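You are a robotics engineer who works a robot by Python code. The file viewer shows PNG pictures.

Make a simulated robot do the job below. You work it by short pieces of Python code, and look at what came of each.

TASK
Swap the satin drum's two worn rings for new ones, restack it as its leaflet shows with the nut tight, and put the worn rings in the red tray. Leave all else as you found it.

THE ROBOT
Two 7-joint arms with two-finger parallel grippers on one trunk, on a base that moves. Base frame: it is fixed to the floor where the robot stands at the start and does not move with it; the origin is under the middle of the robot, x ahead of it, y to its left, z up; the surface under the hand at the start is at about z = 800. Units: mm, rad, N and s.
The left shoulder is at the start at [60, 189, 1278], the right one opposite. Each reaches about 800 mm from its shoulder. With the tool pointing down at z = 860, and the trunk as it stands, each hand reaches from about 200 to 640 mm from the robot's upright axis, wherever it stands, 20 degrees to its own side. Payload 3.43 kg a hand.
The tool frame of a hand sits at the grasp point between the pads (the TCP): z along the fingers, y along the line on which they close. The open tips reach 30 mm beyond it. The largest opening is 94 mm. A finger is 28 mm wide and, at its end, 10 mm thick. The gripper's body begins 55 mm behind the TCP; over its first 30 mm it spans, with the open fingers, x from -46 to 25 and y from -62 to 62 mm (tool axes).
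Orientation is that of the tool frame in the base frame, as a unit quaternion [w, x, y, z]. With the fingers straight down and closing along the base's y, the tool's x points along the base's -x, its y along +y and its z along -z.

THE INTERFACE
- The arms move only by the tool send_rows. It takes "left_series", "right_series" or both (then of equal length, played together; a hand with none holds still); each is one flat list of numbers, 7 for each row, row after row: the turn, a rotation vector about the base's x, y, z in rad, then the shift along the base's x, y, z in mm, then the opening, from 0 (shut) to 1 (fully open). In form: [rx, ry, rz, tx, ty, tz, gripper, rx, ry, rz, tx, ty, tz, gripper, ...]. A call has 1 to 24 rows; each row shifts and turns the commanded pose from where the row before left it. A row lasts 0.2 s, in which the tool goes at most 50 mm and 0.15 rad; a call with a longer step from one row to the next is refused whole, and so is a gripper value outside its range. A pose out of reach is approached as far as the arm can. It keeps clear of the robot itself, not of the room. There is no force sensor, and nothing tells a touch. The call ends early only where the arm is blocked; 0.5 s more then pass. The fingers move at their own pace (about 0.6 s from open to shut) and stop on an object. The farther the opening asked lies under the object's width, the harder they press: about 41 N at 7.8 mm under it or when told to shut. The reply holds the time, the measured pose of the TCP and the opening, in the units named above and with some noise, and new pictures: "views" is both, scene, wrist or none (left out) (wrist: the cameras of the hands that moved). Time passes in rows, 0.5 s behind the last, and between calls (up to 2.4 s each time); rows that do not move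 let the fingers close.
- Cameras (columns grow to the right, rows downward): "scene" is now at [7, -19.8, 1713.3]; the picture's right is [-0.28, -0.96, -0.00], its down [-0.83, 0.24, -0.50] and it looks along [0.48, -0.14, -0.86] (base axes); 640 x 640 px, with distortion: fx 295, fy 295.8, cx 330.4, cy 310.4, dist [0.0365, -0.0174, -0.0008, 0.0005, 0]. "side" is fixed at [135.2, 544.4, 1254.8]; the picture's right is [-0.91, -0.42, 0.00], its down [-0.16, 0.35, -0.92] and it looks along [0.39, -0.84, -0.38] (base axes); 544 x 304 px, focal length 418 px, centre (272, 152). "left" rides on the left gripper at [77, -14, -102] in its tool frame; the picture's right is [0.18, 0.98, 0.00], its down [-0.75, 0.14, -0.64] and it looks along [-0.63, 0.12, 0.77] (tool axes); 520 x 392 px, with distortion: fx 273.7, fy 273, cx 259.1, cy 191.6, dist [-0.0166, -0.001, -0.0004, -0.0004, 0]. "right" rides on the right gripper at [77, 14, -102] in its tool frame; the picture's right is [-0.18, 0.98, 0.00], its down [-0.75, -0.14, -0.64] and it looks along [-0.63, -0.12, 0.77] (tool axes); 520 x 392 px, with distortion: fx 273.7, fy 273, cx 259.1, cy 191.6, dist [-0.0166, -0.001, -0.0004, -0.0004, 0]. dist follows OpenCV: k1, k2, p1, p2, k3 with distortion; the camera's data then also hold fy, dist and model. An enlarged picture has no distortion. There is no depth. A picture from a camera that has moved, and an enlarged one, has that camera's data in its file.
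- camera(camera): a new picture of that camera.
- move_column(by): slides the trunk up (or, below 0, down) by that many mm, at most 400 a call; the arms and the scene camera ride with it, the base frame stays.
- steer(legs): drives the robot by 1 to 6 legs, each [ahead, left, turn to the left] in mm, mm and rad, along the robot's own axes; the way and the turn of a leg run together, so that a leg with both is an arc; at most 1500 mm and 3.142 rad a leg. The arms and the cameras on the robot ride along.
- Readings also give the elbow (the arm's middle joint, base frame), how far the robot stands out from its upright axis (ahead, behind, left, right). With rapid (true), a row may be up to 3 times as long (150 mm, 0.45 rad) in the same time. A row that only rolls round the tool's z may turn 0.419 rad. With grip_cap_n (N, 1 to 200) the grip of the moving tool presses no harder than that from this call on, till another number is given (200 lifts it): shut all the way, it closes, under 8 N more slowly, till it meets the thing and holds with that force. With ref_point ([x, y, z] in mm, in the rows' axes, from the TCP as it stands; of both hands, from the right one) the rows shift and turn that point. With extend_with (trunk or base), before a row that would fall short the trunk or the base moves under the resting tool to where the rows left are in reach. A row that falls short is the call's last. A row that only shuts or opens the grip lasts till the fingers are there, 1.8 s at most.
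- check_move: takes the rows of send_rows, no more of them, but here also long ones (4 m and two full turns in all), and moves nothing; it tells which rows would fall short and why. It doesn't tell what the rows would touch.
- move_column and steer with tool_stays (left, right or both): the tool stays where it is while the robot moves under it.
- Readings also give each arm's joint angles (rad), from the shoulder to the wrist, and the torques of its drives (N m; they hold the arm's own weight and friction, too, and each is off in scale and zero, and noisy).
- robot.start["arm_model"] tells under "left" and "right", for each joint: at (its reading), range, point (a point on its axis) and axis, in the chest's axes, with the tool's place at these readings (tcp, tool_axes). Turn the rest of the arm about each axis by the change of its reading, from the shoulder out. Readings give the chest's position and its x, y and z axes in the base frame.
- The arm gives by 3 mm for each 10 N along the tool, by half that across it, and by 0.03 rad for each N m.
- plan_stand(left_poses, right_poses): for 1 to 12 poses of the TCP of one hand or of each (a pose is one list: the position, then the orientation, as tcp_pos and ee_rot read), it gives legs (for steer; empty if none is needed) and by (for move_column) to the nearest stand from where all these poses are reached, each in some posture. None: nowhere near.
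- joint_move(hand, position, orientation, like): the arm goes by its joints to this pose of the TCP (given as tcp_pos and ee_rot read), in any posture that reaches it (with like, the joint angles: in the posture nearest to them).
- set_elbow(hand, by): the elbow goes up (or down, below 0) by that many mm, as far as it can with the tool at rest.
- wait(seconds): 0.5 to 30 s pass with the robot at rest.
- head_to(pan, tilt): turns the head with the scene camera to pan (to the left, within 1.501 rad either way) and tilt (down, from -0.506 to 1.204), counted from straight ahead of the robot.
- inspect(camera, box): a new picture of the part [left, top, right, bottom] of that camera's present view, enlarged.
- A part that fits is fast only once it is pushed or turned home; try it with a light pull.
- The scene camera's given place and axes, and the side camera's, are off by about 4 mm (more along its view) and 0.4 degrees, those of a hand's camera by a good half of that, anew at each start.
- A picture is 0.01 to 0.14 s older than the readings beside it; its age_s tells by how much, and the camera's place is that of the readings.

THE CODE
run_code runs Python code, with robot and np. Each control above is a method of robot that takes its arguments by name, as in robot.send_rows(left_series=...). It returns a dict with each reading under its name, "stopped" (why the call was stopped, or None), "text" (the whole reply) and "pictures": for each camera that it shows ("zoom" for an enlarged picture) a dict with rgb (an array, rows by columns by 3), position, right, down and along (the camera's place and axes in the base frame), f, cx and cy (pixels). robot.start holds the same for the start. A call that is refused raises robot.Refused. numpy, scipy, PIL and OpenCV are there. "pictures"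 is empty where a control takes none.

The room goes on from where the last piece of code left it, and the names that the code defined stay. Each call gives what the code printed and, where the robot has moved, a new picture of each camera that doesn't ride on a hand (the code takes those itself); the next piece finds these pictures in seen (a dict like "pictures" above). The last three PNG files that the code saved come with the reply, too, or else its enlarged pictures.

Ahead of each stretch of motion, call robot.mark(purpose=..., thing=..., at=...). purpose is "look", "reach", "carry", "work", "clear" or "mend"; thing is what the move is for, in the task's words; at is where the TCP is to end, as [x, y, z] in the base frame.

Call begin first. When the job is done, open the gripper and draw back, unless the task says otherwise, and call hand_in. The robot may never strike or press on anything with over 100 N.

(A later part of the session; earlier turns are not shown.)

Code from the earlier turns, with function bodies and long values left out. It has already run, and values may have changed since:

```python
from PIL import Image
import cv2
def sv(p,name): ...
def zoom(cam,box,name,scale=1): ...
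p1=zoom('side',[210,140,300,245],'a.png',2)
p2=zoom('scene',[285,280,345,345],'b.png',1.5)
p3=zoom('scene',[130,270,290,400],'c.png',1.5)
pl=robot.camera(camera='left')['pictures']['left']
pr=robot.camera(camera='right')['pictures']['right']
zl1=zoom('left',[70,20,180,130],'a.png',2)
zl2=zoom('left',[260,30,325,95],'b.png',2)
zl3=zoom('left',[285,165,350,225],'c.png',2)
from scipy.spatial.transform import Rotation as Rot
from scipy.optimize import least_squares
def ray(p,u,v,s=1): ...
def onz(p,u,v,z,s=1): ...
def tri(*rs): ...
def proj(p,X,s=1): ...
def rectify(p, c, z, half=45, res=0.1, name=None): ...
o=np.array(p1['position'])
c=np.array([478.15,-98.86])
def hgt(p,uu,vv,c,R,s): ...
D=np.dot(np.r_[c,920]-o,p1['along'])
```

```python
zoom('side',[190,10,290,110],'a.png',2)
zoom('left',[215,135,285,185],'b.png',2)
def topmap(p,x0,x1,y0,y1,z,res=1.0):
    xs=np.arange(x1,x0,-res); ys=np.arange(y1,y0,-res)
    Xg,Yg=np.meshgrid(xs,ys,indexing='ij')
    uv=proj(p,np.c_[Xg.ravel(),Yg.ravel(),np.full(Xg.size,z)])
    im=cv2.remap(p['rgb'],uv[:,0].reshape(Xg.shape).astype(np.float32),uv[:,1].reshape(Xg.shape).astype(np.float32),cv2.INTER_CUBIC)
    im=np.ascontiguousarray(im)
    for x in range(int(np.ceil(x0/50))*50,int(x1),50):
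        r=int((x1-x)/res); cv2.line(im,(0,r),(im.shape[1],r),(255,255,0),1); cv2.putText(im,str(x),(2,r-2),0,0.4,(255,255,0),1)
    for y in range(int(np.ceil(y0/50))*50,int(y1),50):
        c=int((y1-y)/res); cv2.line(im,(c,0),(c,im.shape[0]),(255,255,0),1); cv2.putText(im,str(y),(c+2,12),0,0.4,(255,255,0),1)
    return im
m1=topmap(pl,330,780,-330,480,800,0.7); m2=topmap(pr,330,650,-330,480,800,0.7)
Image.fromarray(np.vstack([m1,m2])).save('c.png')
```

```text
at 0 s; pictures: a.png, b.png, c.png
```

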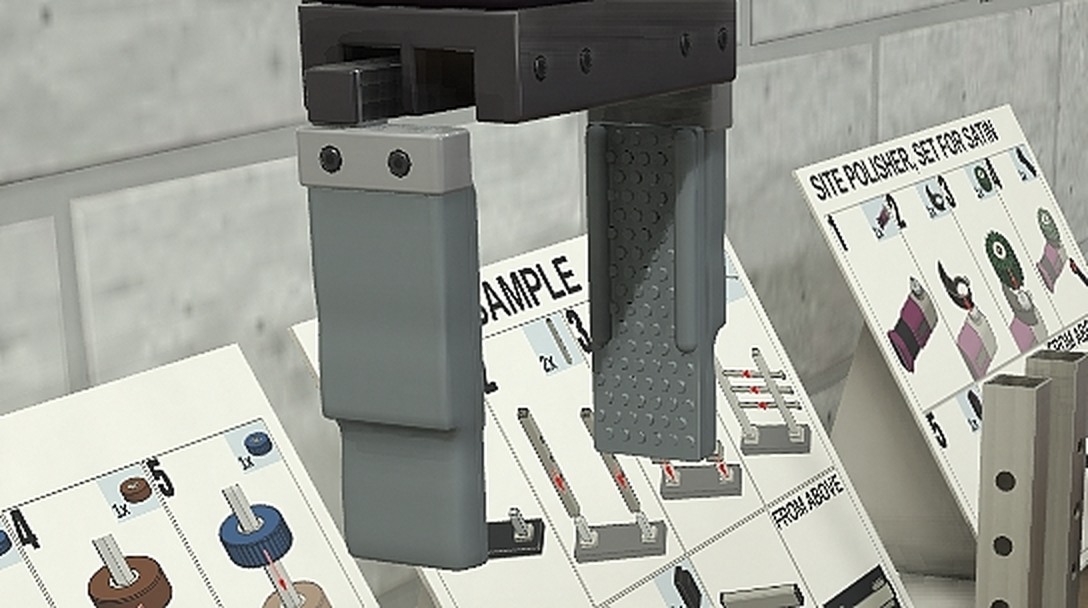

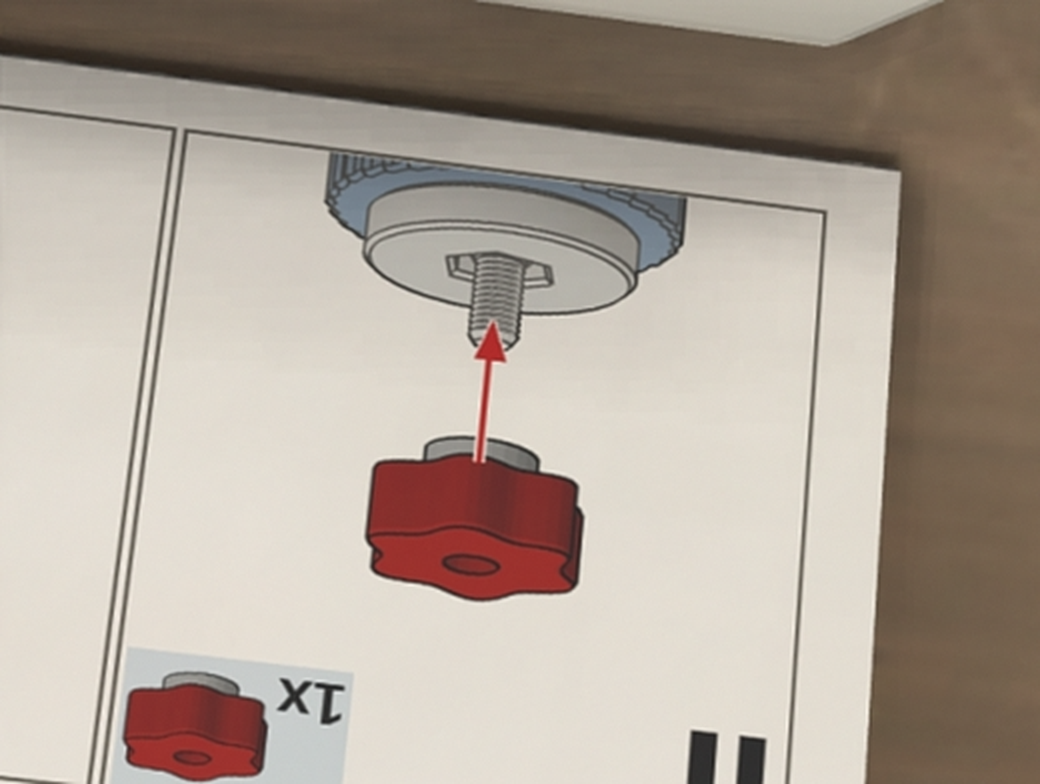

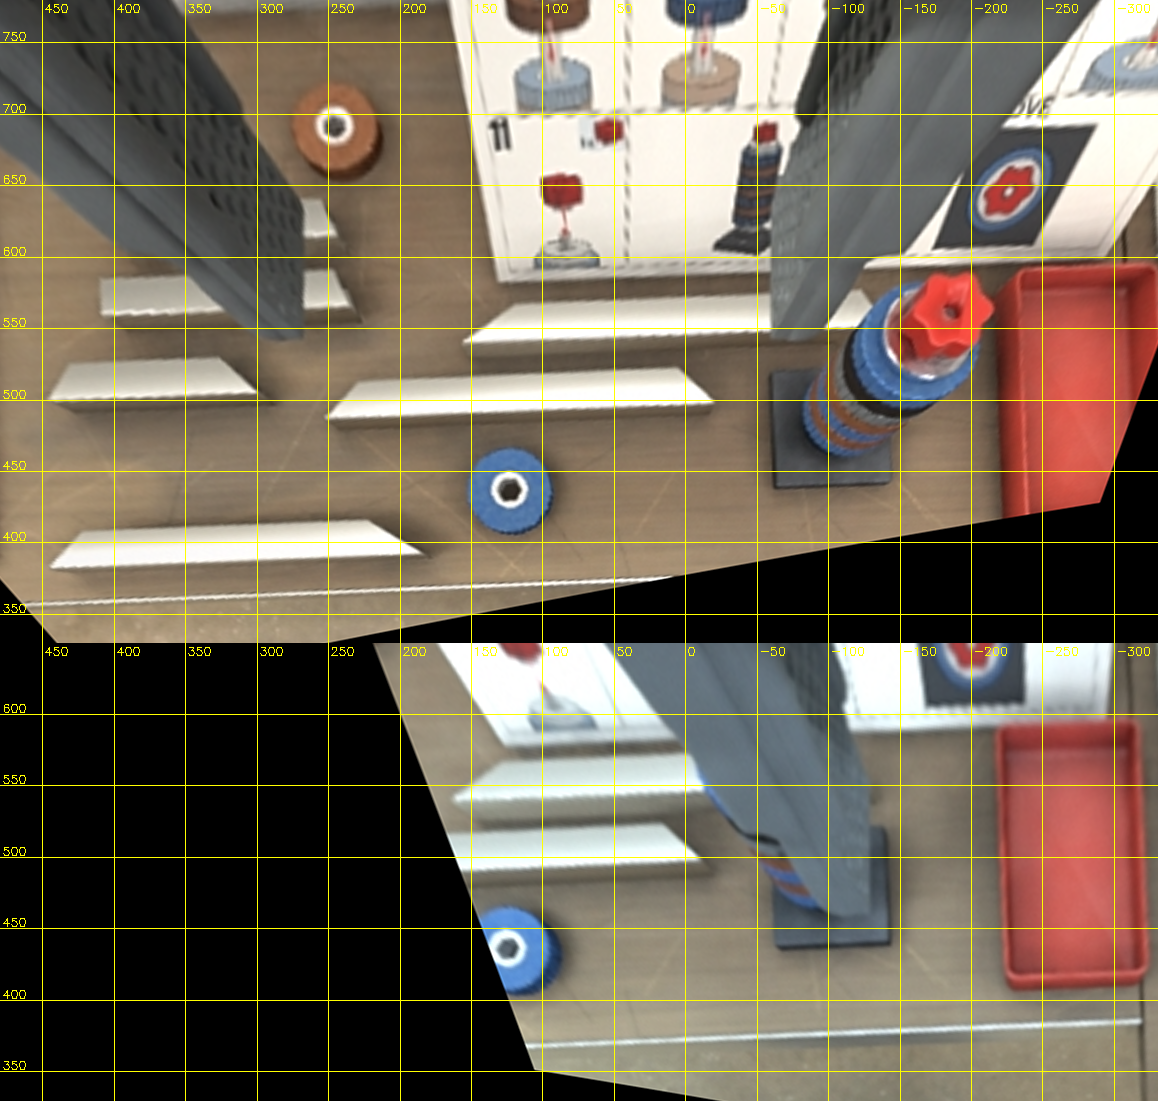

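```python
def Rdown(yaw):
    return Rot.from_euler('z',yaw)*Rot.from_quat([0,1,0,0])
def q_of(R):
    x,y,z,w=R.as_quat(); return [w,x,y,z]
def R_of(q): return Rot.from_quat([q[1],q[2],q[3],q[0]])
def pose(p,yaw=0): return [float(a) for a in list(p)+q_of(Rdown(yaw))]
L=[pose([684,243,826]),pose([684,243,900]),pose([478,-99,900]),pose([478,-99,1030]),pose([435,123,826]),pose([430,30,826])]
Rr=[pose([478,-99,920]),pose([478,-99,1030]),pose([450,-266,835]),pose([530,-266,835])]
r=robot.plan_stand(left_poses=L,right_poses=Rr); print(r['text'])
r=robot.plan_stand(left_poses=L+Rr[2:]); print(r['text'])
r=robot.check_move(left_series=[0,0,0,684-408.6,243-69.2,900-1147.6,1, 0,0,0,0,0,-74,1]); print(r['text'])
zoom('side',[330,130,544,304],'a.png',2)
```

```text
legs: [[150.0, 0.0, 0.0]]
by: -200.0
legs: [[150.0, -75.0, 0.0], [0.0, 0.0, -0.262]]
by: -100.0
left hand would fall short: row 1, 2 (row 1: joint 6 at its end (1 is at the shoulder); short by 88.0 mm and 0.0 rad; no clear posture reaches the last pose from here; it does with the base 100.0 mm ahead and 0.0 to the left and the trunk moved by -150.0; with extend_with the robot looks for a place from which the rows are in reach)
at 0 s; pictures: scene, side, a.png
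```

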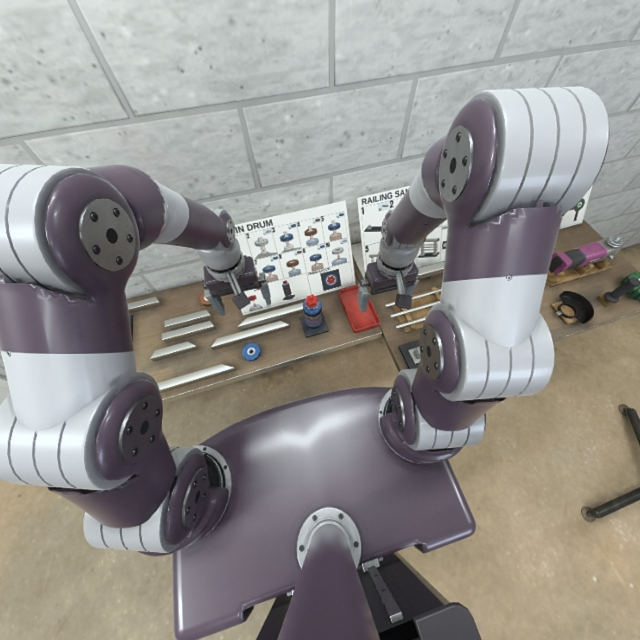

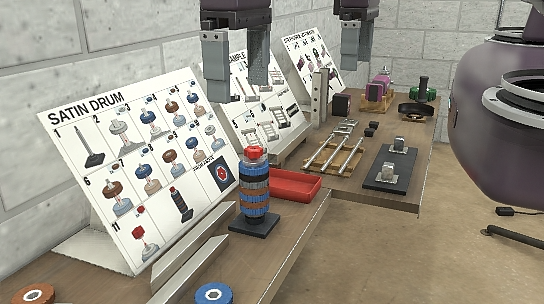

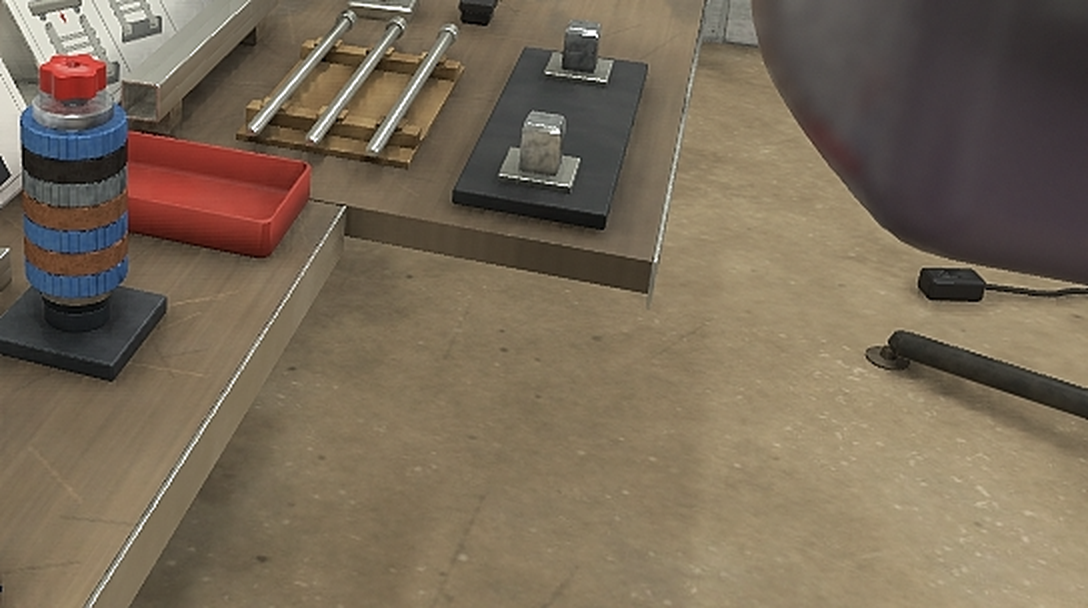

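```python
AM=robot.start['arm_model']
def fk(hand,q):
    m=AM[hand]; R=np.eye(3); t=np.zeros(3); pts=[]
    for i in range(7):
        p=np.array(m['point'][i]); a=np.array(m['axis'][i]); pts.append(R@p+t)
        Ri=Rot.from_rotvec(a/np.linalg.norm(a)*(q[i]-m['at'][i])).as_matrix()
        t=R@(p-Ri@p)+t; R=R@Ri
    return R@np.array(m['tcp'])+t, R@np.array(m['tool_axes']).T, np.array(pts)
def ik(hand,p,R,chest,q0=None):
    m=AM[hand]; rg=np.array(m['range']); q0=np.array(m['at'] if q0 is None else q0)
    def f(q):
        t,Rt,_=fk(hand,q)
        return np.r_[t+chest-p,200*Rot.from_matrix(Rt@R.as_matrix().T).as_rotvec(),0.05*(q-q0)]
    s=least_squares(f,np.clip(q0,rg[:,0]+.06,rg[:,1]-.06),bounds=(rg[:,0]+.05,rg[:,1]-.05))
    return s.x,np.linalg.norm(s.fun[:6]),fk(hand,s.x)[2]+chest
for bx,by,dz in [(110,0,0),(115,0,-50),(110,0,-80)]:
    ch=np.array([bx+1.4,by,1277.4+dz]); print(bx,by,dz)
    for h,p in [('left',[684,243,826]),('left',[684,243,920]),('left',[478,-99,900]),('left',[478,-99,1040]),('left',[435,123,826]),('left',[430,30,826]),('right',[478,-99,920]),('right',[478,-99,1040]),('right',[530,-266,835])]:
        q,e,pts=ik(h,np.array(p,float),Rdown(0),ch); print(' ',h,p,round(e,1),q)
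```

```text
110 0 0
  left [684, 243, 826] 0.0 [ 0.1   1.68 -0.02  0.76 -0.    0.72 -0.1 ]
  left [684, 243, 920] 0.0 [ 0.1   1.33  0.07  1.04 -0.    0.7  -0.1 ]
  left [478, -99, 900] 0.0 [-0.75  1.08  0.3   1.43  0.    0.33  0.75]
  left [478, -99, 1040] 0.0 [-0.75  0.71  0.26  1.64  0.    0.54  0.75]
  left [435, 123, 826] 0.0 [-0.25  1.05  0.64  1.64  0.   -0.19  0.24]
  left [430, 30, 826] 0.0 [-0.55  1.09  0.56  1.59 -0.   -0.1   0.55]
  right [478, -99, 920] 0.0 [-0.28  0.9   0.35  1.89  0.23  0.    0.05]
  right [478, -99, 1040] 0.0 [-0.28  0.46  0.41  2.    0.    0.27  0.28]
  right [530, -266, 835] 0.0 [ 0.21  1.18  0.38  1.48  0.    0.1  -0.21]
115 0 -50
  left [684, 243, 826] 0.0 [ 0.11  1.45  0.06  0.97 -0.    0.66 -0.1 ]
  left [684, 243, 920] 0.0 [ 0.1   1.17  0.1   1.16 -0.    0.72 -0.1 ]
  left [478, -99, 900] 0.0 [-0.76  0.92  0.31  1.54  0.    0.37  0.76]
  left [478, -99, 1040] 0.0 [-0.76  0.6   0.22  1.68  0.    0.64  0.76]
  left [435, 123, 826] 0.0 [-0.25  0.86  0.67  1.79  0.   -0.17  0.25]
  left [430, 30, 826] 0.0 [-0.56  0.91  0.58  1.72 -0.   -0.07  0.56]
  right [478, -99, 920] 0.0 [-0.29  0.65  0.49  1.91  0.01  0.1   0.28]
  right [478, -99, 1040] 0.0 [-0.29  0.33  0.35  2.06  0.    0.4   0.28]
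  right [530, -266, 835] 0.0 [ 0.22  1.    0.41  1.6   0.    0.12 -0.22]
110 0 -80
  left [684, 243, 826] 0.0 [ 0.1   1.37  0.07  1.01 -0.    0.69 -0.1 ]
  left [684, 243, 920] 0.0 [ 0.1   1.11  0.08  1.17 -0.    0.78 -0.1 ]
  left [478, -99, 900] 0.0 [-0.75  0.85  0.29  1.57  0.    0.43  0.75]
  left [478, -99, 1040] 0.0 [-0.75  0.56  0.18  1.68  0.    0.72  0.75]
  left [435, 123, 826] 0.0 [-0.25  0.76  0.65  1.85  0.   -0.12  0.24]
  left [430, 30, 826] 0.0 [-0.55  0.82  0.56  1.79 -0.01 -0.03  0.56]
  right [478, -99, 920] 0.0 [-0.28  0.57  0.45  1.94  0.    0.18  0.28]
  right [478, -99, 1040] 0.0 [-0.28  0.28  0.3   2.06  0.    0.51  0.28]
  right [530, -266, 835] 0.0 [ 0.21  0.92  0.4   1.65  0.    0.17 -0.21]
at 0 s; pictures: none, as the robot has not moved
```

```python
S={}
def upd(r):
    for k,v in r.items():
        if k not in('pictures','text'): S[k]=v
    return r
upd(robot.start)
def show(r=None):
    for h in('left','right'):
        R=R_of(S[h+'_ee_rot']); e=(R*Rdown(0).inv()).as_euler('xyz',degrees=True)
        print(h,np.array(S[h+'_tcp_pos']),'rpy',e,'open',S[h+'_opening'],'q',np.array(S[h+'_joint angles']),'tq',np.array(S[h+'_joint torques']))
    print('t',S['time_s'],'stopped',S['stopped'],'base',S['robot x, y, heading'],'chest',S['chest position'])
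zr0=zoom('right',[320,75,400,145],'a.png',2)
robot.mark(purpose='reach',thing='satin drum',at=[518.6,69.2,1147.6])
r=upd(robot.steer(legs=[[110,0,0]])); show()
pl1=robot.camera(camera='left')['pictures']['left']; pr1=robot.camera(camera='right')['pictures']['right']
Image.fromarray(pl1['rgb']).resize((1040,784),Image.LANCZOS).save('b.png')
Image.fromarray(pr1['rgb']).resize((1040,784),Image.LANCZOS).save('c.png')
```

```text
left [ 518.1   69.4 1147.5] rpy [0.11 0.11 0.11] open 93.8 q [-0.33  0.35  0.22  1.89  0.    0.68  0.33] tq [-0.02 -8.41 -7.96 -3.95 -0.13  0.06  0.  ]
right [ 445.6 -243.6 1136.9] rpy [ 0.11 -0.    0.11] open 93.9 q [ 0.2   0.13  0.31  2.21  0.    0.49 -0.2 ] tq [-0.11 -7.8  -7.09 -2.57  0.   -0.1   0.09]
t 1.9 stopped None base [108.0, -1.0, -0.001] chest [112.2, -0.5, 1276.4]
at 2 s; pictures: scene, side, a.png, b.png, c.png
```

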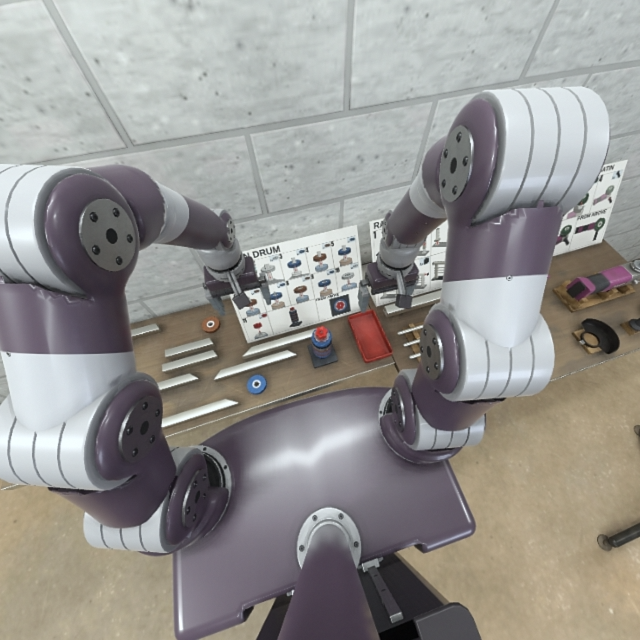

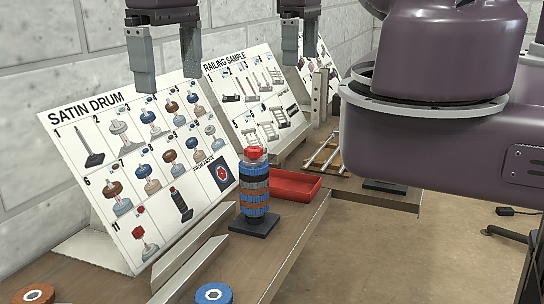

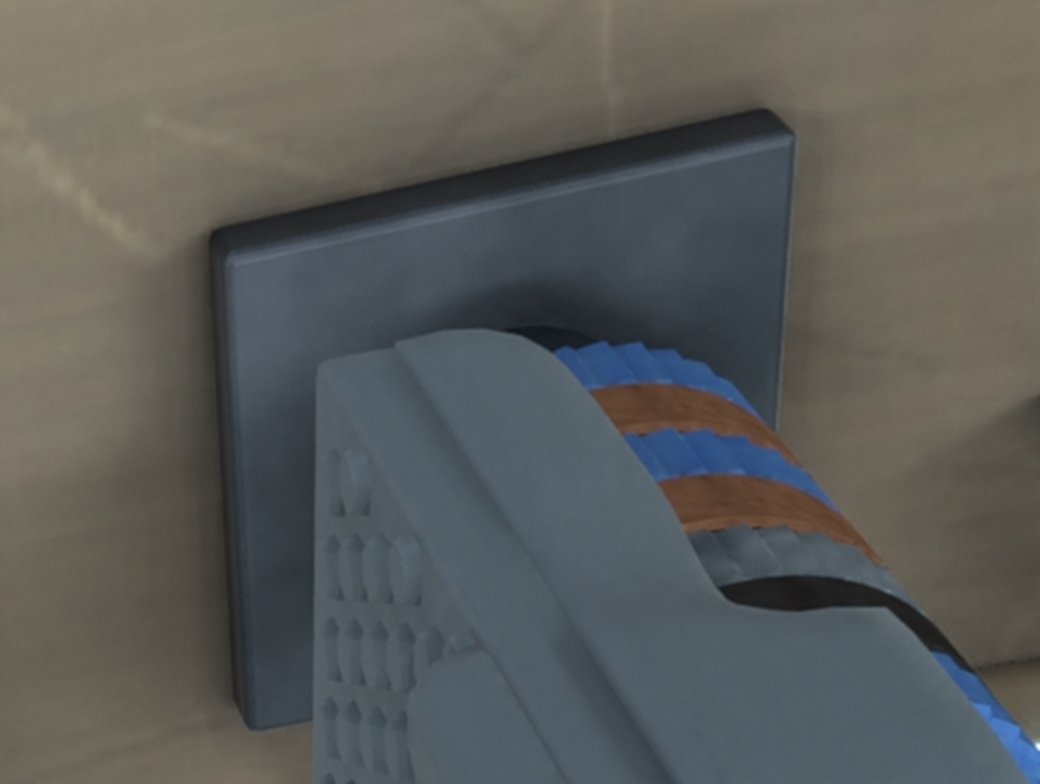

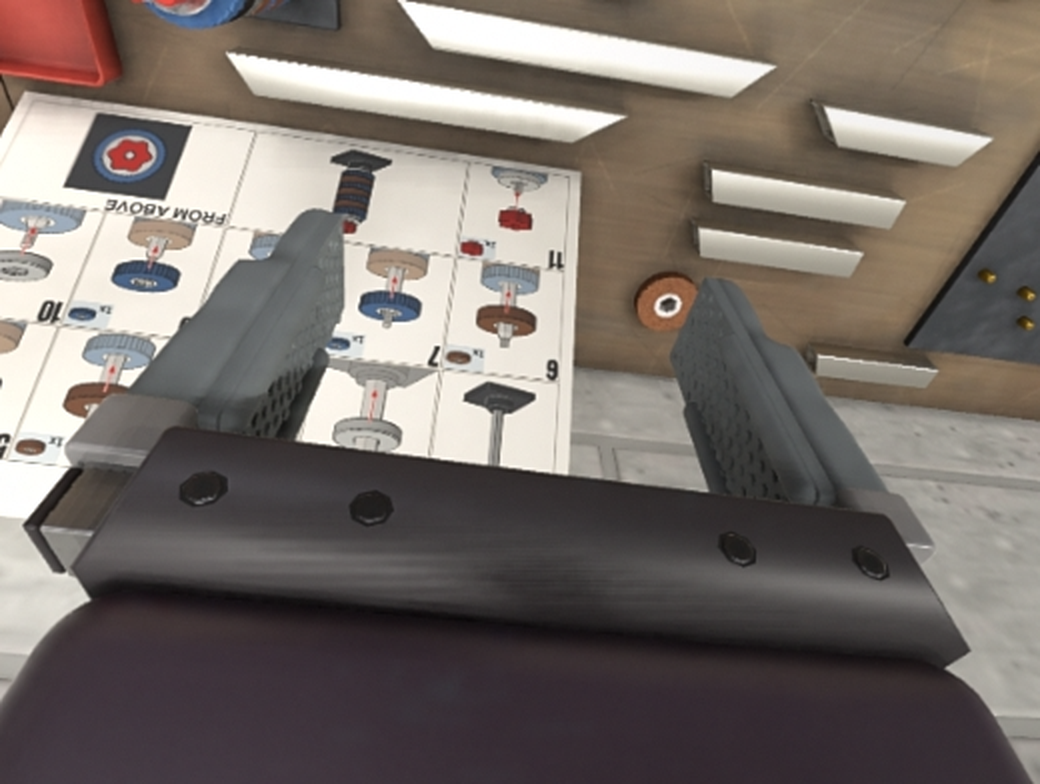

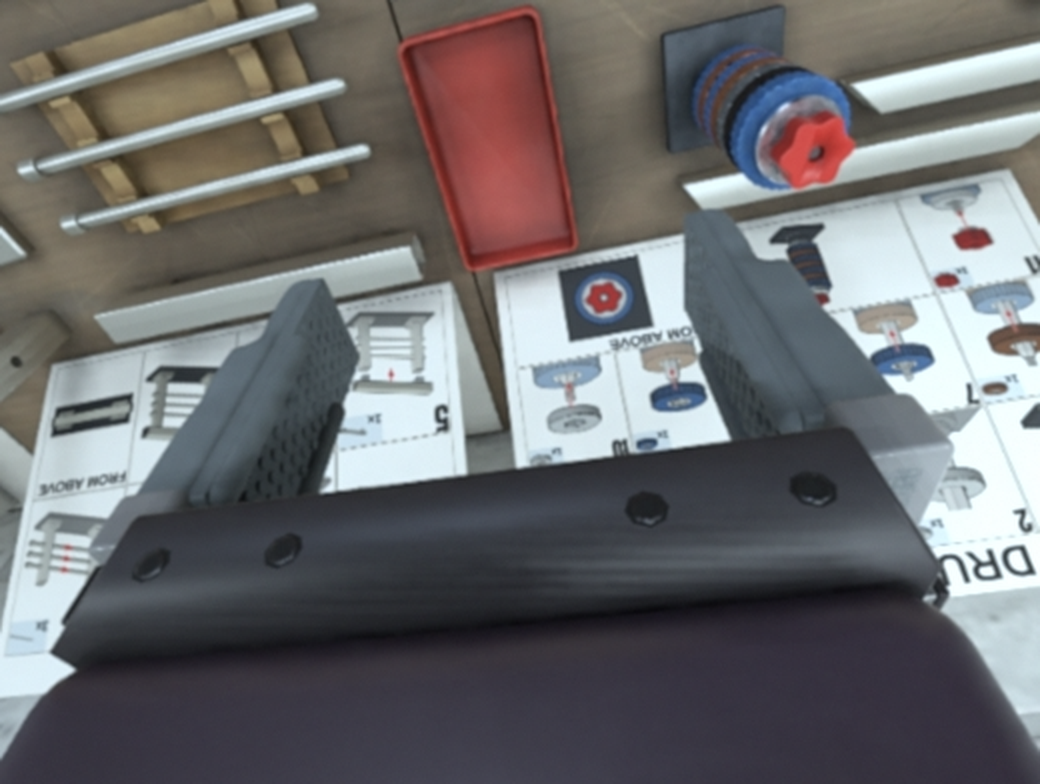

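```python
zr1=zoom('right',[320,0,440,100],'a.png',2)
zs1=zoom('scene',[295,318,350,373],'b.png',1.5)
rectify(zr1,[478,-99],964,name='c.png')
r=robot.camera(camera='left'); print(r['text'])
```

```text
taken
at 2 s; pictures: a.png, b.png, c.png
```

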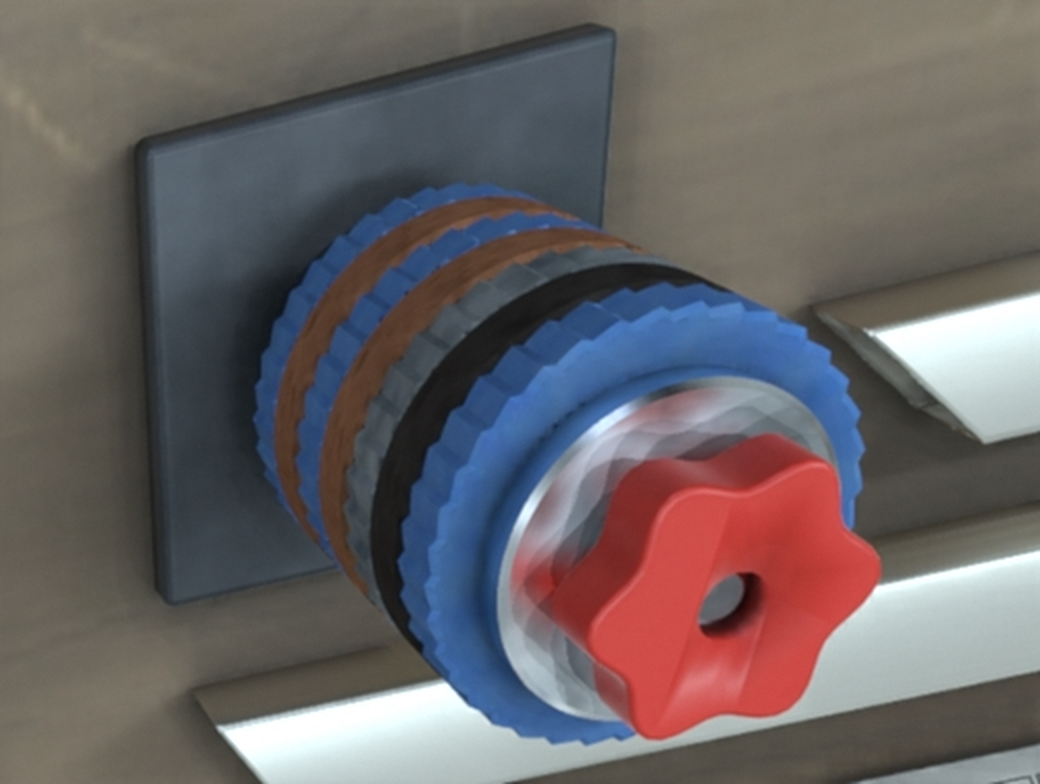

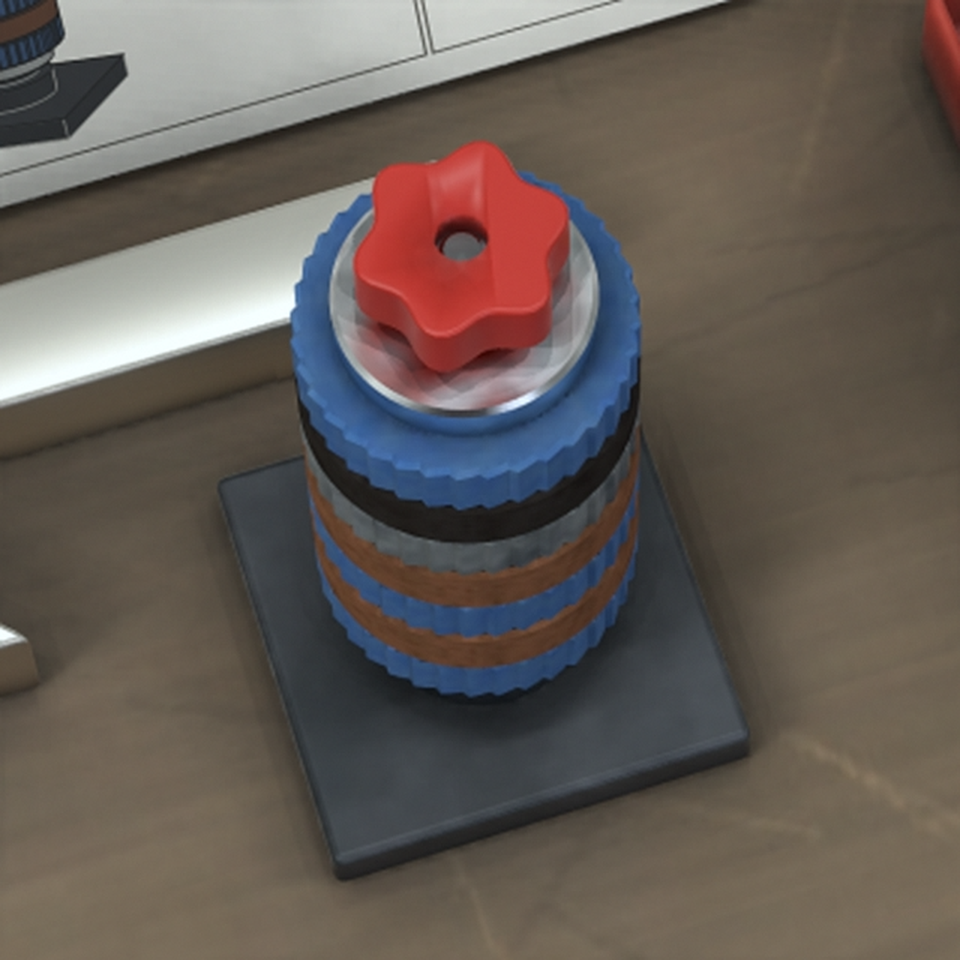

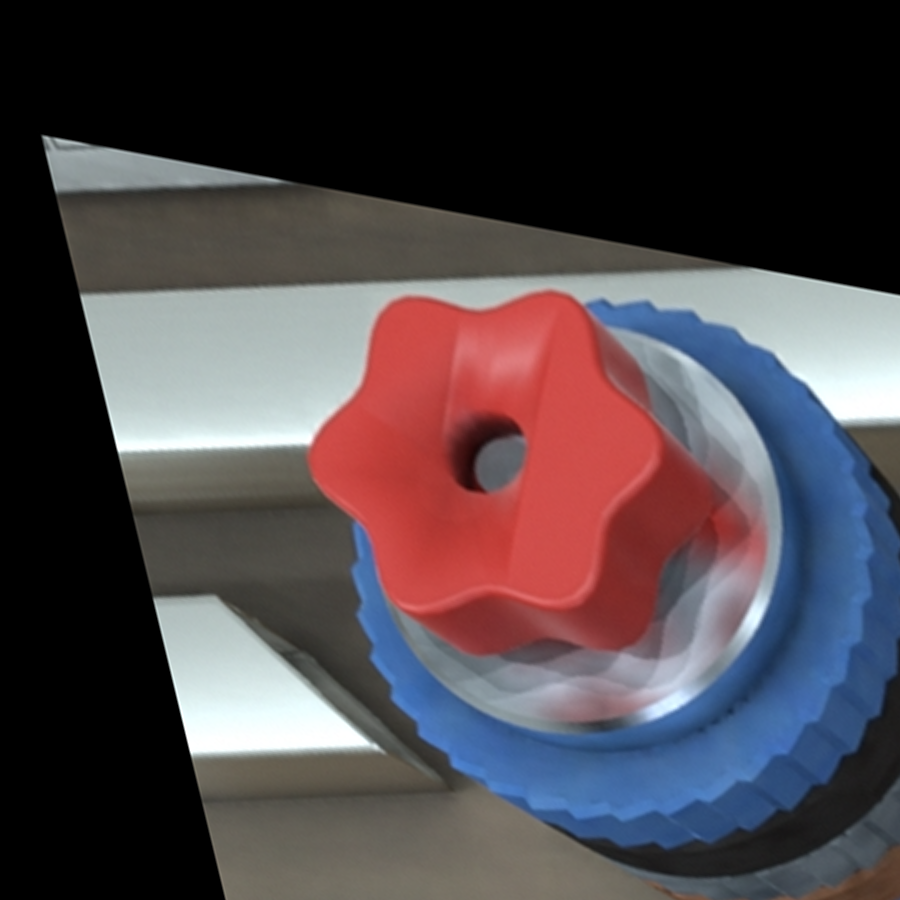

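```python
print('nut top',tri(ray(p1,535,45,2),ray(p2,428,283,1.5),ray(zl1,316,609,2),ray(zr1,730,604,2),ray(zs1,461,238,1.5)))
print('nut top hands',tri(ray(zl1,316,609,2),ray(zr1,730,604,2)))
def tool_pose(h): return np.array(S[h+'_tcp_pos'],float),R_of(S[h+'_ee_rot'])
def to_tool(p,h):
    t,R=tool_pose(h); q=dict(p); Ri=R.inv()
    q['position']=Ri.apply(np.array(p['position'])-t)
    for k in('right','down','along'): q[k]=Ri.apply(np.array(p[k]))
    return q
def draw(p,pts,name,s=2,lines=False,col=(255,0,255)):
    im=np.array(Image.fromarray(p['rgb']).resize((int(p['rgb'].shape[1]*s),int(p['rgb'].shape[0]*s)),Image.LANCZOS))
    for P in pts:
        uv=proj(p,np.array(P,float),s)
        if lines: cv2.polylines(im,[np.round(uv*16).astype(np.int32)],True,col,1,cv2.LINE_AA,4)
        else:
            for u,v in uv: cv2.circle(im,(int(round(u*16)),int(round(v*16))),32,col,-1,cv2.LINE_AA,4)
    Image.fromarray(im).save(name)
fa=to_tool(robot.inspect(camera='left',box=[120,95,210,200])['pictures']['zoom'],'left')
fb=to_tool(robot.inspect(camera='left',box=[310,130,400,235])['pictures']['zoom'],'left')
print({k:np.round(v,4) for k,v in fa.items() if k!='rgb'})
np.set_printoptions(precision=4); print(fa['position'],fa['right'],fa['down'],fa['along']); np.set_printoptions(precision=2)
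F=[[[14,s*47,30],[-14,s*47,30],[-14,s*47,-30],[14,s*47,-30]] for s in(1,-1)]
draw(fa,F,'a.png',lines=True); draw(fb,F,'b.png',lines=True)
```

```text
nut top (array([478.86, -99.63, 962.13]), [2.36, 1.98, 1.19, 2.17, 1.87])
nut top hands (array([ 479.98, -100.9 ,  960.39]), [0.99, 0.99])
{'position': array([  76.93,  -14.04, -102.17]), 'right': array([0.18, 0.98, 0.  ]), 'down': array([-0.75,  0.14, -0.64]), 'along': array([-0.63,  0.12,  0.77]), 'f': np.float64(1013.0), 'cx': np.float64(609.9), 'cy': np.float64(360.2), 'age_s': np.float64(0.037)}
[  76.9329  -14.0419 -102.1748] [0.1829 0.9832 0.0032] [-0.7532  0.1422 -0.6422] [-0.6318  0.1151  0.7665]
at 2 s; pictures: a.png, b.png
```

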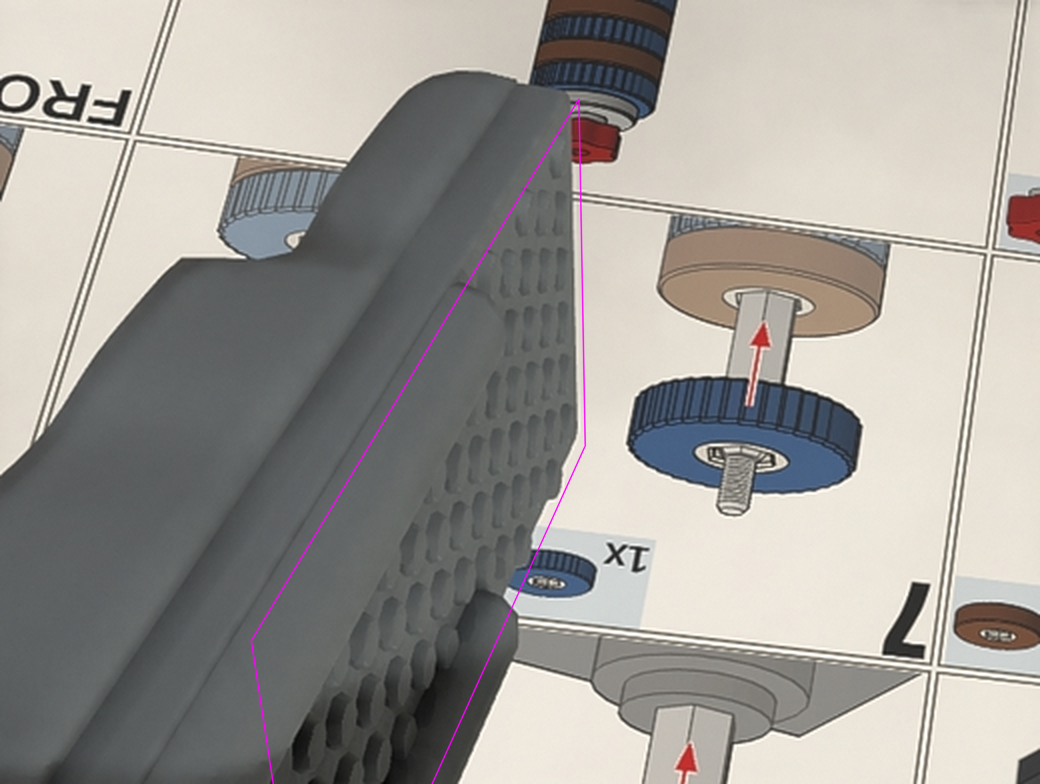

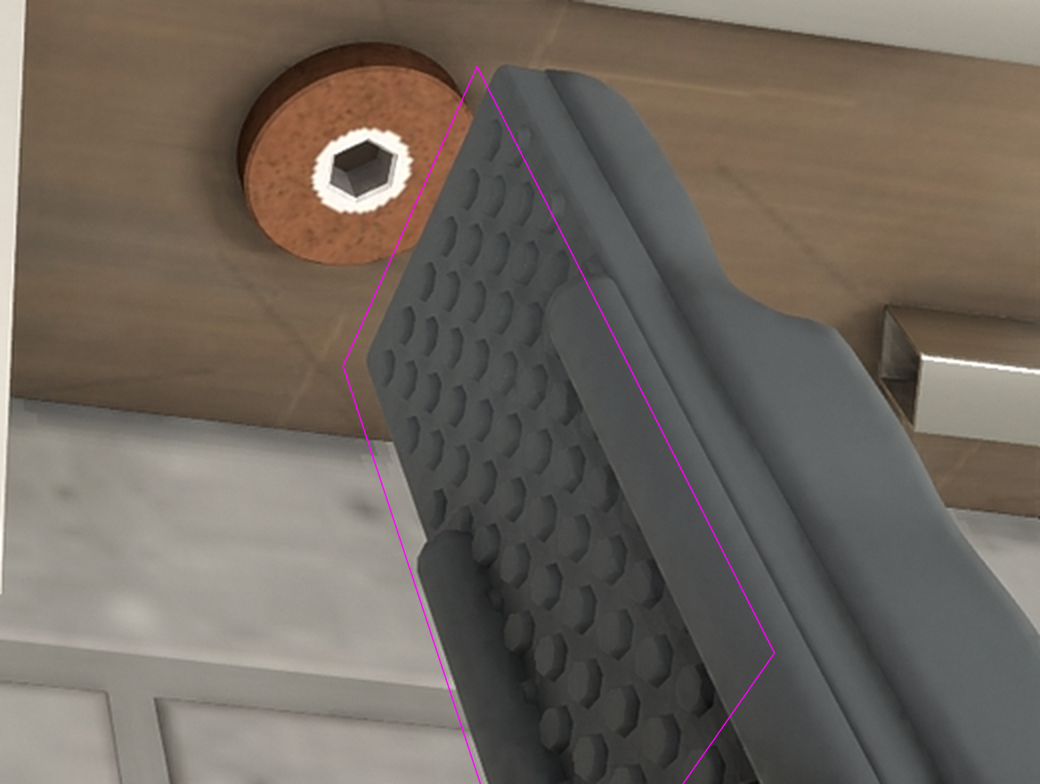

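```python
for p,uv in[(fa,(570,91)),(fa,(577,436)),(fb,(500,65)),(fb,(366,360))]: print(onz(p,*uv,30,2))
from scipy.interpolate import CubicSpline, PchipInterpolator
CMD={'left':dict(p=np.array([518.4,69.3,1147.5]),R=Rdown(0),g=1.0,yaw=0.),'right':dict(p=np.array([445.2,-243.8,1136.7]),R=Rdown(0),g=1.0,yaw=0.)}
def rows_from(h,states):
    # states: list of (p, yaw_deg or Rotation, g)
    c=CMD[h]; p,R=c['p'].copy(),c['R']; out=[]
    for P,Y,g in states:
        Rn=Y if isinstance(Y,Rot) else Rdown(np.radians(Y))
        out+=list((Rn*R.inv()).as_rotvec())+list(np.array(P,float)-p)+[float(np.clip(g,0,1))]
        p,R=np.array(P,float),Rn
    return [float(a) for a in out]
def commit(h,states):
    P,Y,g=states[-1]; CMD[h]['p']=np.array(P,float); CMD[h]['g']=g
    if isinstance(Y,Rot): CMD[h]['R']=Y
    else: CMD[h]['R']=Rdown(np.radians(Y)); CMD[h]['yaw']=Y
LOG=[]
def play(left=None,right=None,check=False,**kw):
    d={h:list(s) for h,s in(('left',left),('right',right)) if s}
    n=max(len(s) for s in d.values())
    for h in d: d[h]+= [d[h][-1]]*(n-len(d[h]))
    if check:
        k=max(1,int(np.ceil(n/24)))
        r=robot.check_move(**{h+'_series':rows_from(h,(d[h][::-k])[::-1]) for h in d}); print(n,'rows;',r['text']); return r
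    nch=int(np.ceil(n/24)); sz=int(np.ceil(n/nch))
    for i in range(0,n,sz):
        r=upd(robot.send_rows(**{h+'_series':rows_from(h,d[h][i:i+sz]) for h in d},**kw))
        for h in d: commit(h,d[h][i:i+sz])
        LOG.append({h:(CMD[h]['p'].copy(),CMD[h]['yaw'],np.array(S[h+'_tcp_pos']),S[h+'_ee_rot'],S[h+'_opening']) for h in CMD})
        if r['stopped']: print('STOPPED',r['text']); raise RuntimeError('stopped')
    return r
def ease(n,a=0.25):
    t=np.linspace(0,1,401); v=np.minimum(1,np.minimum(t,1-t)/a+0.15); s=np.r_[0,np.cumsum((v[1:]+v[:-1])/2)]; s/=s[-1]
    return np.interp(np.arange(1,n+1)/n,t,s)
def path(h,wps,v=42,w=8.2,r=25,start=None,nmin=1,a=0.2):
    # wps: (p,yaw,g); corners rounded by r mm; v mm per row; w deg per row
    c=CMD[h]; s0=start or (c['p'],c['yaw'],c['g'])
    X=np.array([np.r_[p,y,g] for p,y,g in [s0]+list(wps)],float)
    L=np.array([max(np.linalg.norm(b[:3]-a_[:3]),abs(b[3]-a_[3])*v/w,1e-3) for a_,b in zip(X[:-1],X[1:])])
    D=[X[0]]
    for i in range(1,len(X)-1):
        f0=min(r/L[i-1],0.5); f1=min(r/L[i],0.5); A=X[i]+(X[i-1]-X[i])*f0; B=X[i]+(X[i+1]-X[i])*f1
        D+=[(1-t)**2*A+2*t*(1-t)*X[i]+t*t*B for t in np.linspace(0,1,15)]
    D.append(X[-1]); D=np.array(D); dd=np.diff(D,axis=0)
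    s=np.r_[0,np.cumsum(np.maximum(np.maximum(np.linalg.norm(dd[:,:3],axis=1)/v,abs(dd[:,3])/w),1e-6))]
    n=max(nmin,int(np.ceil(s[-1])))
    while True:
        e=ease(n,a)*s[-1]
        if np.max(np.diff(np.r_[0,e]))<=1.0001: break
        n+=1
    Y=np.array([np.interp(e,s,D[:,k]) for k in range(5)]).T
    return [(y[:3],y[3],y[4]) for y in Y]
def line(s0,s1,n):
    return [(np.array(s0[0],float)+(np.array(s1[0],float)-np.array(s0[0],float))*k/n,s0[1]+(s1[1]-s0[1])*k/n,s0[2]+(s1[2]-s0[2])*k/n) for k in range(1,n+1)]
def cur(h): c=CMD[h]; return (c['p'].copy(),c['yaw'],c['g'])
G=lambda mm: mm/94.
Lp=path('left',[([479,-85,1050],-140,G(66)),([479,-99.8,1010],-148,G(60))],a=0.1)
Rp=path('right',[([440,-320,1100],0,G(80))],nmin=8)
play(Lp,Rp,check=True)
```

```text
[ 14.44 -47.55  30.  ]
[-13.26 -47.57  30.  ]
[14.4  48.67 30.  ]
[-13.1  48.7  30. ]
20 rows; every row is in reach
at 2 s; pictures: scene, side
```

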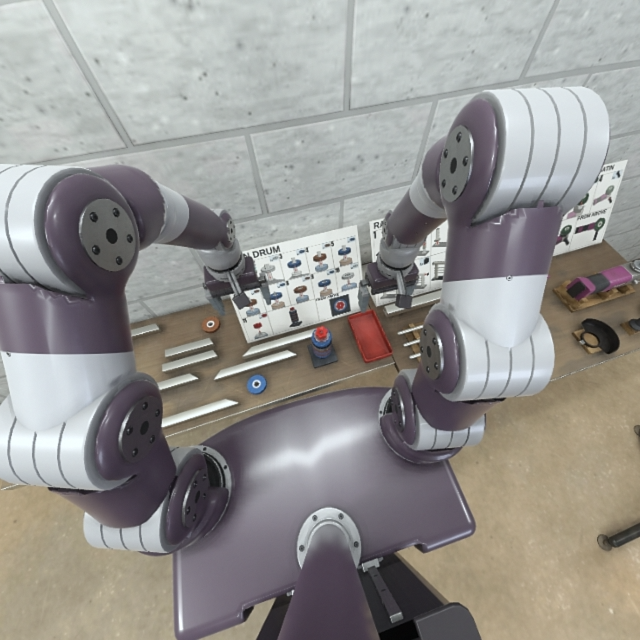

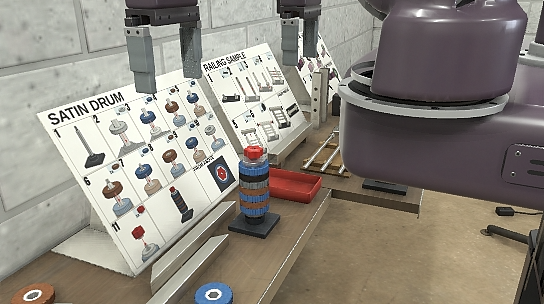

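```python
robot.mark(purpose='reach',thing='nut',at=[479,-99.8,1010])
play(Lp,Rp); show()
def wshot(h,X,half,name=None,s=2):
    # enlarged hand-camera picture round the base point X
    p=robot.camera(camera=h)['pictures'][h]; u,v=proj(p,np.array(X,float))[0]
    d=np.dot(np.array(X)-p['position'],p['along']); k=half/d*p['f']
    box=[max(0,u-k*1.32),max(0,v-k),min(519,u+k*1.32),min(391,v+k)]
    z=robot.inspect(camera=h,box=[int(round(b)) for b in box])['pictures']['zoom']
    z['tool']=to_tool(z,h); z['pose']=tool_pose(h); z['cmd']=(CMD[h]['p'].copy(),CMD[h]['R'])
    if name: Image.fromarray(z['rgb']).resize((520*s,392*s),Image.LANCZOS).save(name)
    return z
w1=wshot('left',[479,-100,950],40,'a.png')
rectify(w1,[479,-99.8],962,half=30,res=0.0667,name='b.png')
s1=zoom('side',[205,105,305,200],'c.png',2)
```

```text
left [ 479.9  -98.9 1011.2] rpy [  -0.19    0.17 -147.95] open 59.6 q [-0.75  0.75  0.31  1.59 -0.01  0.48 -1.83] tq [  0.19 -11.73  -9.14  -3.18  -0.08   0.04  -0.04]
right [ 439.8 -320.7 1100.6] rpy [ 0.23 -0.    0.11] open 79.9 q [ 0.46  0.25  0.36  2.13  0.01  0.41 -0.46] tq [-0.52 -9.25 -7.82 -2.09  0.    0.03  0.15]
t 7.3 stopped None base [107.8, -1.0, -0.001] chest [111.9, -1.6, 1277.0]
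at 7 s; pictures: scene, side, a.png, b.png, c.png
```

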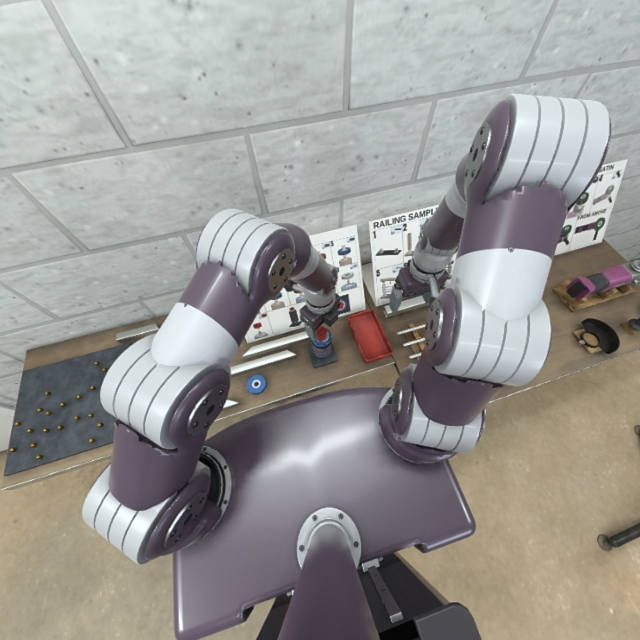

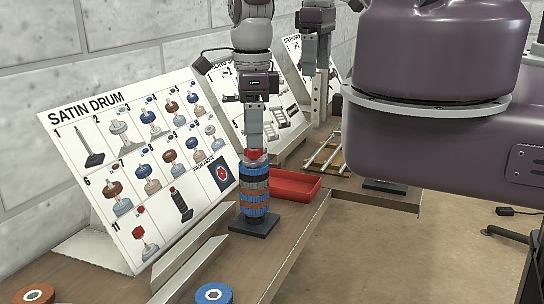

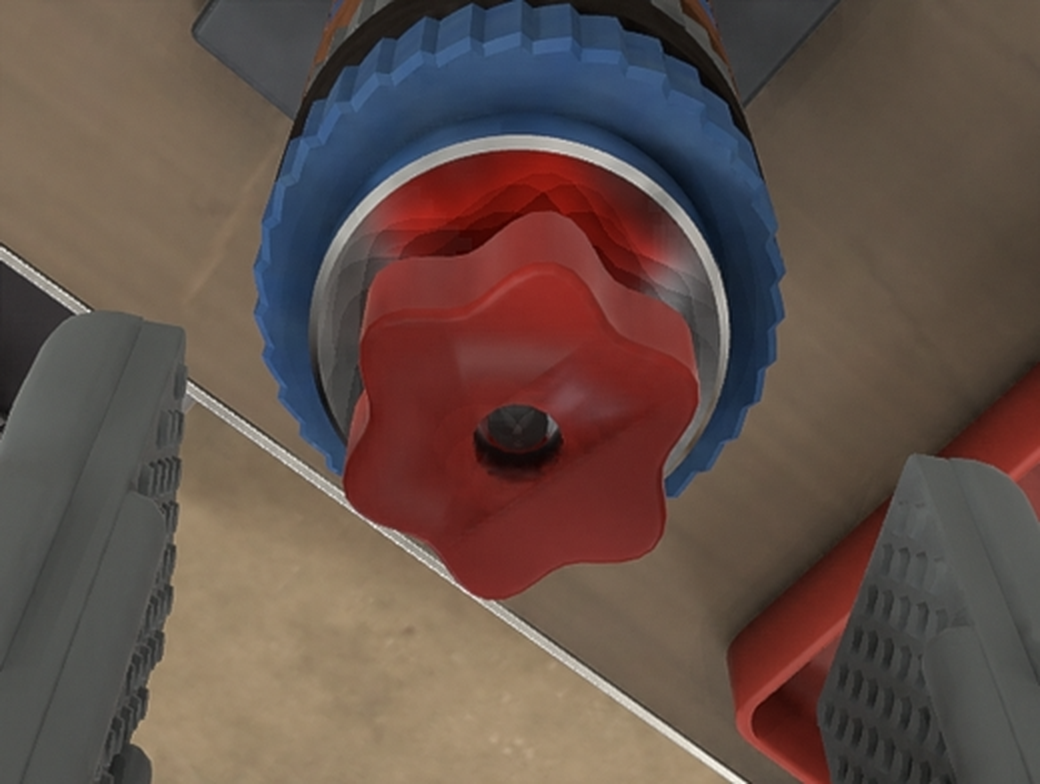

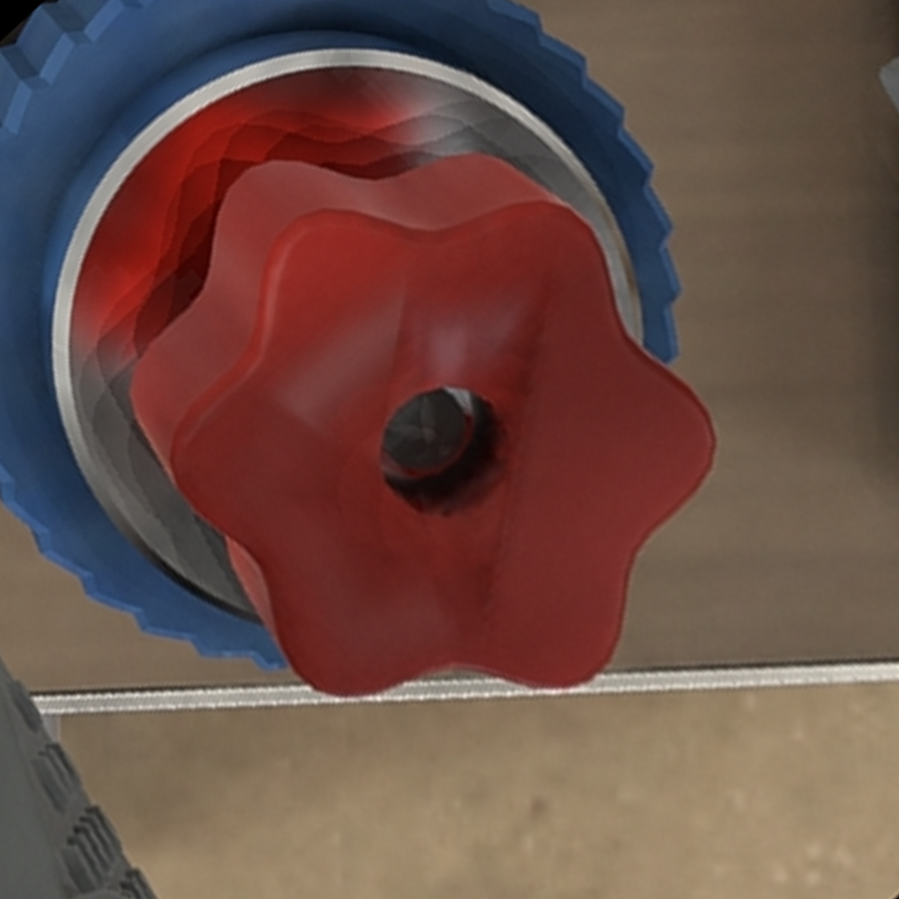

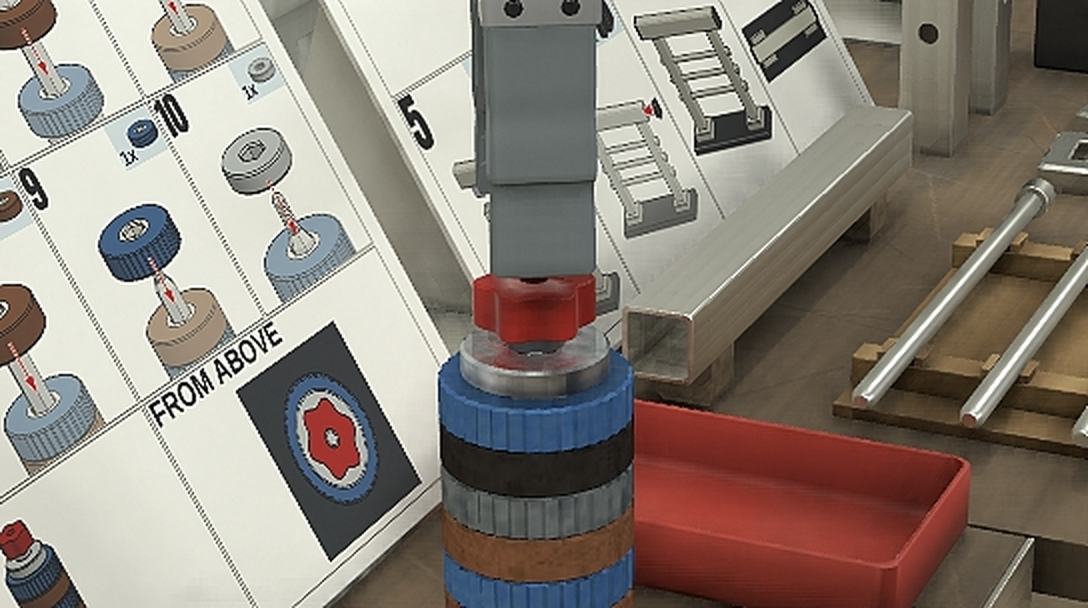

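```python
Xn=np.array([479-(449-449.5)*.0667,-99.8-(444-449.5)*.0667,962]); o=np.array(w1['position']); rw=(o,(Xn-o)/np.linalg.norm(Xn-o))
print('left+left',tri(rw,ray(zl1,316,609,2)),'left+right',tri(rw,ray(zr1,730,604,2)),'all',tri(rw,ray(zl1,316,609,2),ray(zr1,730,604,2)))
c=np.array([479.3,-99.4])
print('tip z by side camera',hgt(s1,543,278,c,36,2))
for nm,vv,R in [('nut lower edge',343,15),('washer top',376,22),('washer bottom',397,22),('blue top',409,29),('blue/black',453,29),('black/grey',497,29),('grey/brown',541,29),('brown/blue',584,29)]:
    print(nm,round(hgt(s1,537,vv,c,R,2),1))
print('nut top ctr',hgt(s1,535,280,c,0,2), hgt(p1,535,45,c,0,2))
print('nut in tool',onz(w1['tool'],*proj(w1,Xn)[0],1011.2-962))
```

```text
left+left (array([479.51, -99.15, 963.44]), [0.21, 0.21]) left+right (array([ 478.68, -100.56,  959.92]), [0.59, 0.59]) all (array([ 479.34, -100.46,  961.04]), [0.96, 1.26, 1.06])
tip z by side camera 975.1051643639813
nut lower edge 946.3
washer top 938.9
washer bottom 932.2
blue top 931.6
blue/black 917.6
black/grey 903.3
grey/brown 888.9
brown/blue 874.5
nut top ctr 960.0055396864434 961.9830469495373
nut in tool [-1.18  0.16 49.2 ]
at 7 s; pictures: none, as the robot has not moved
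```

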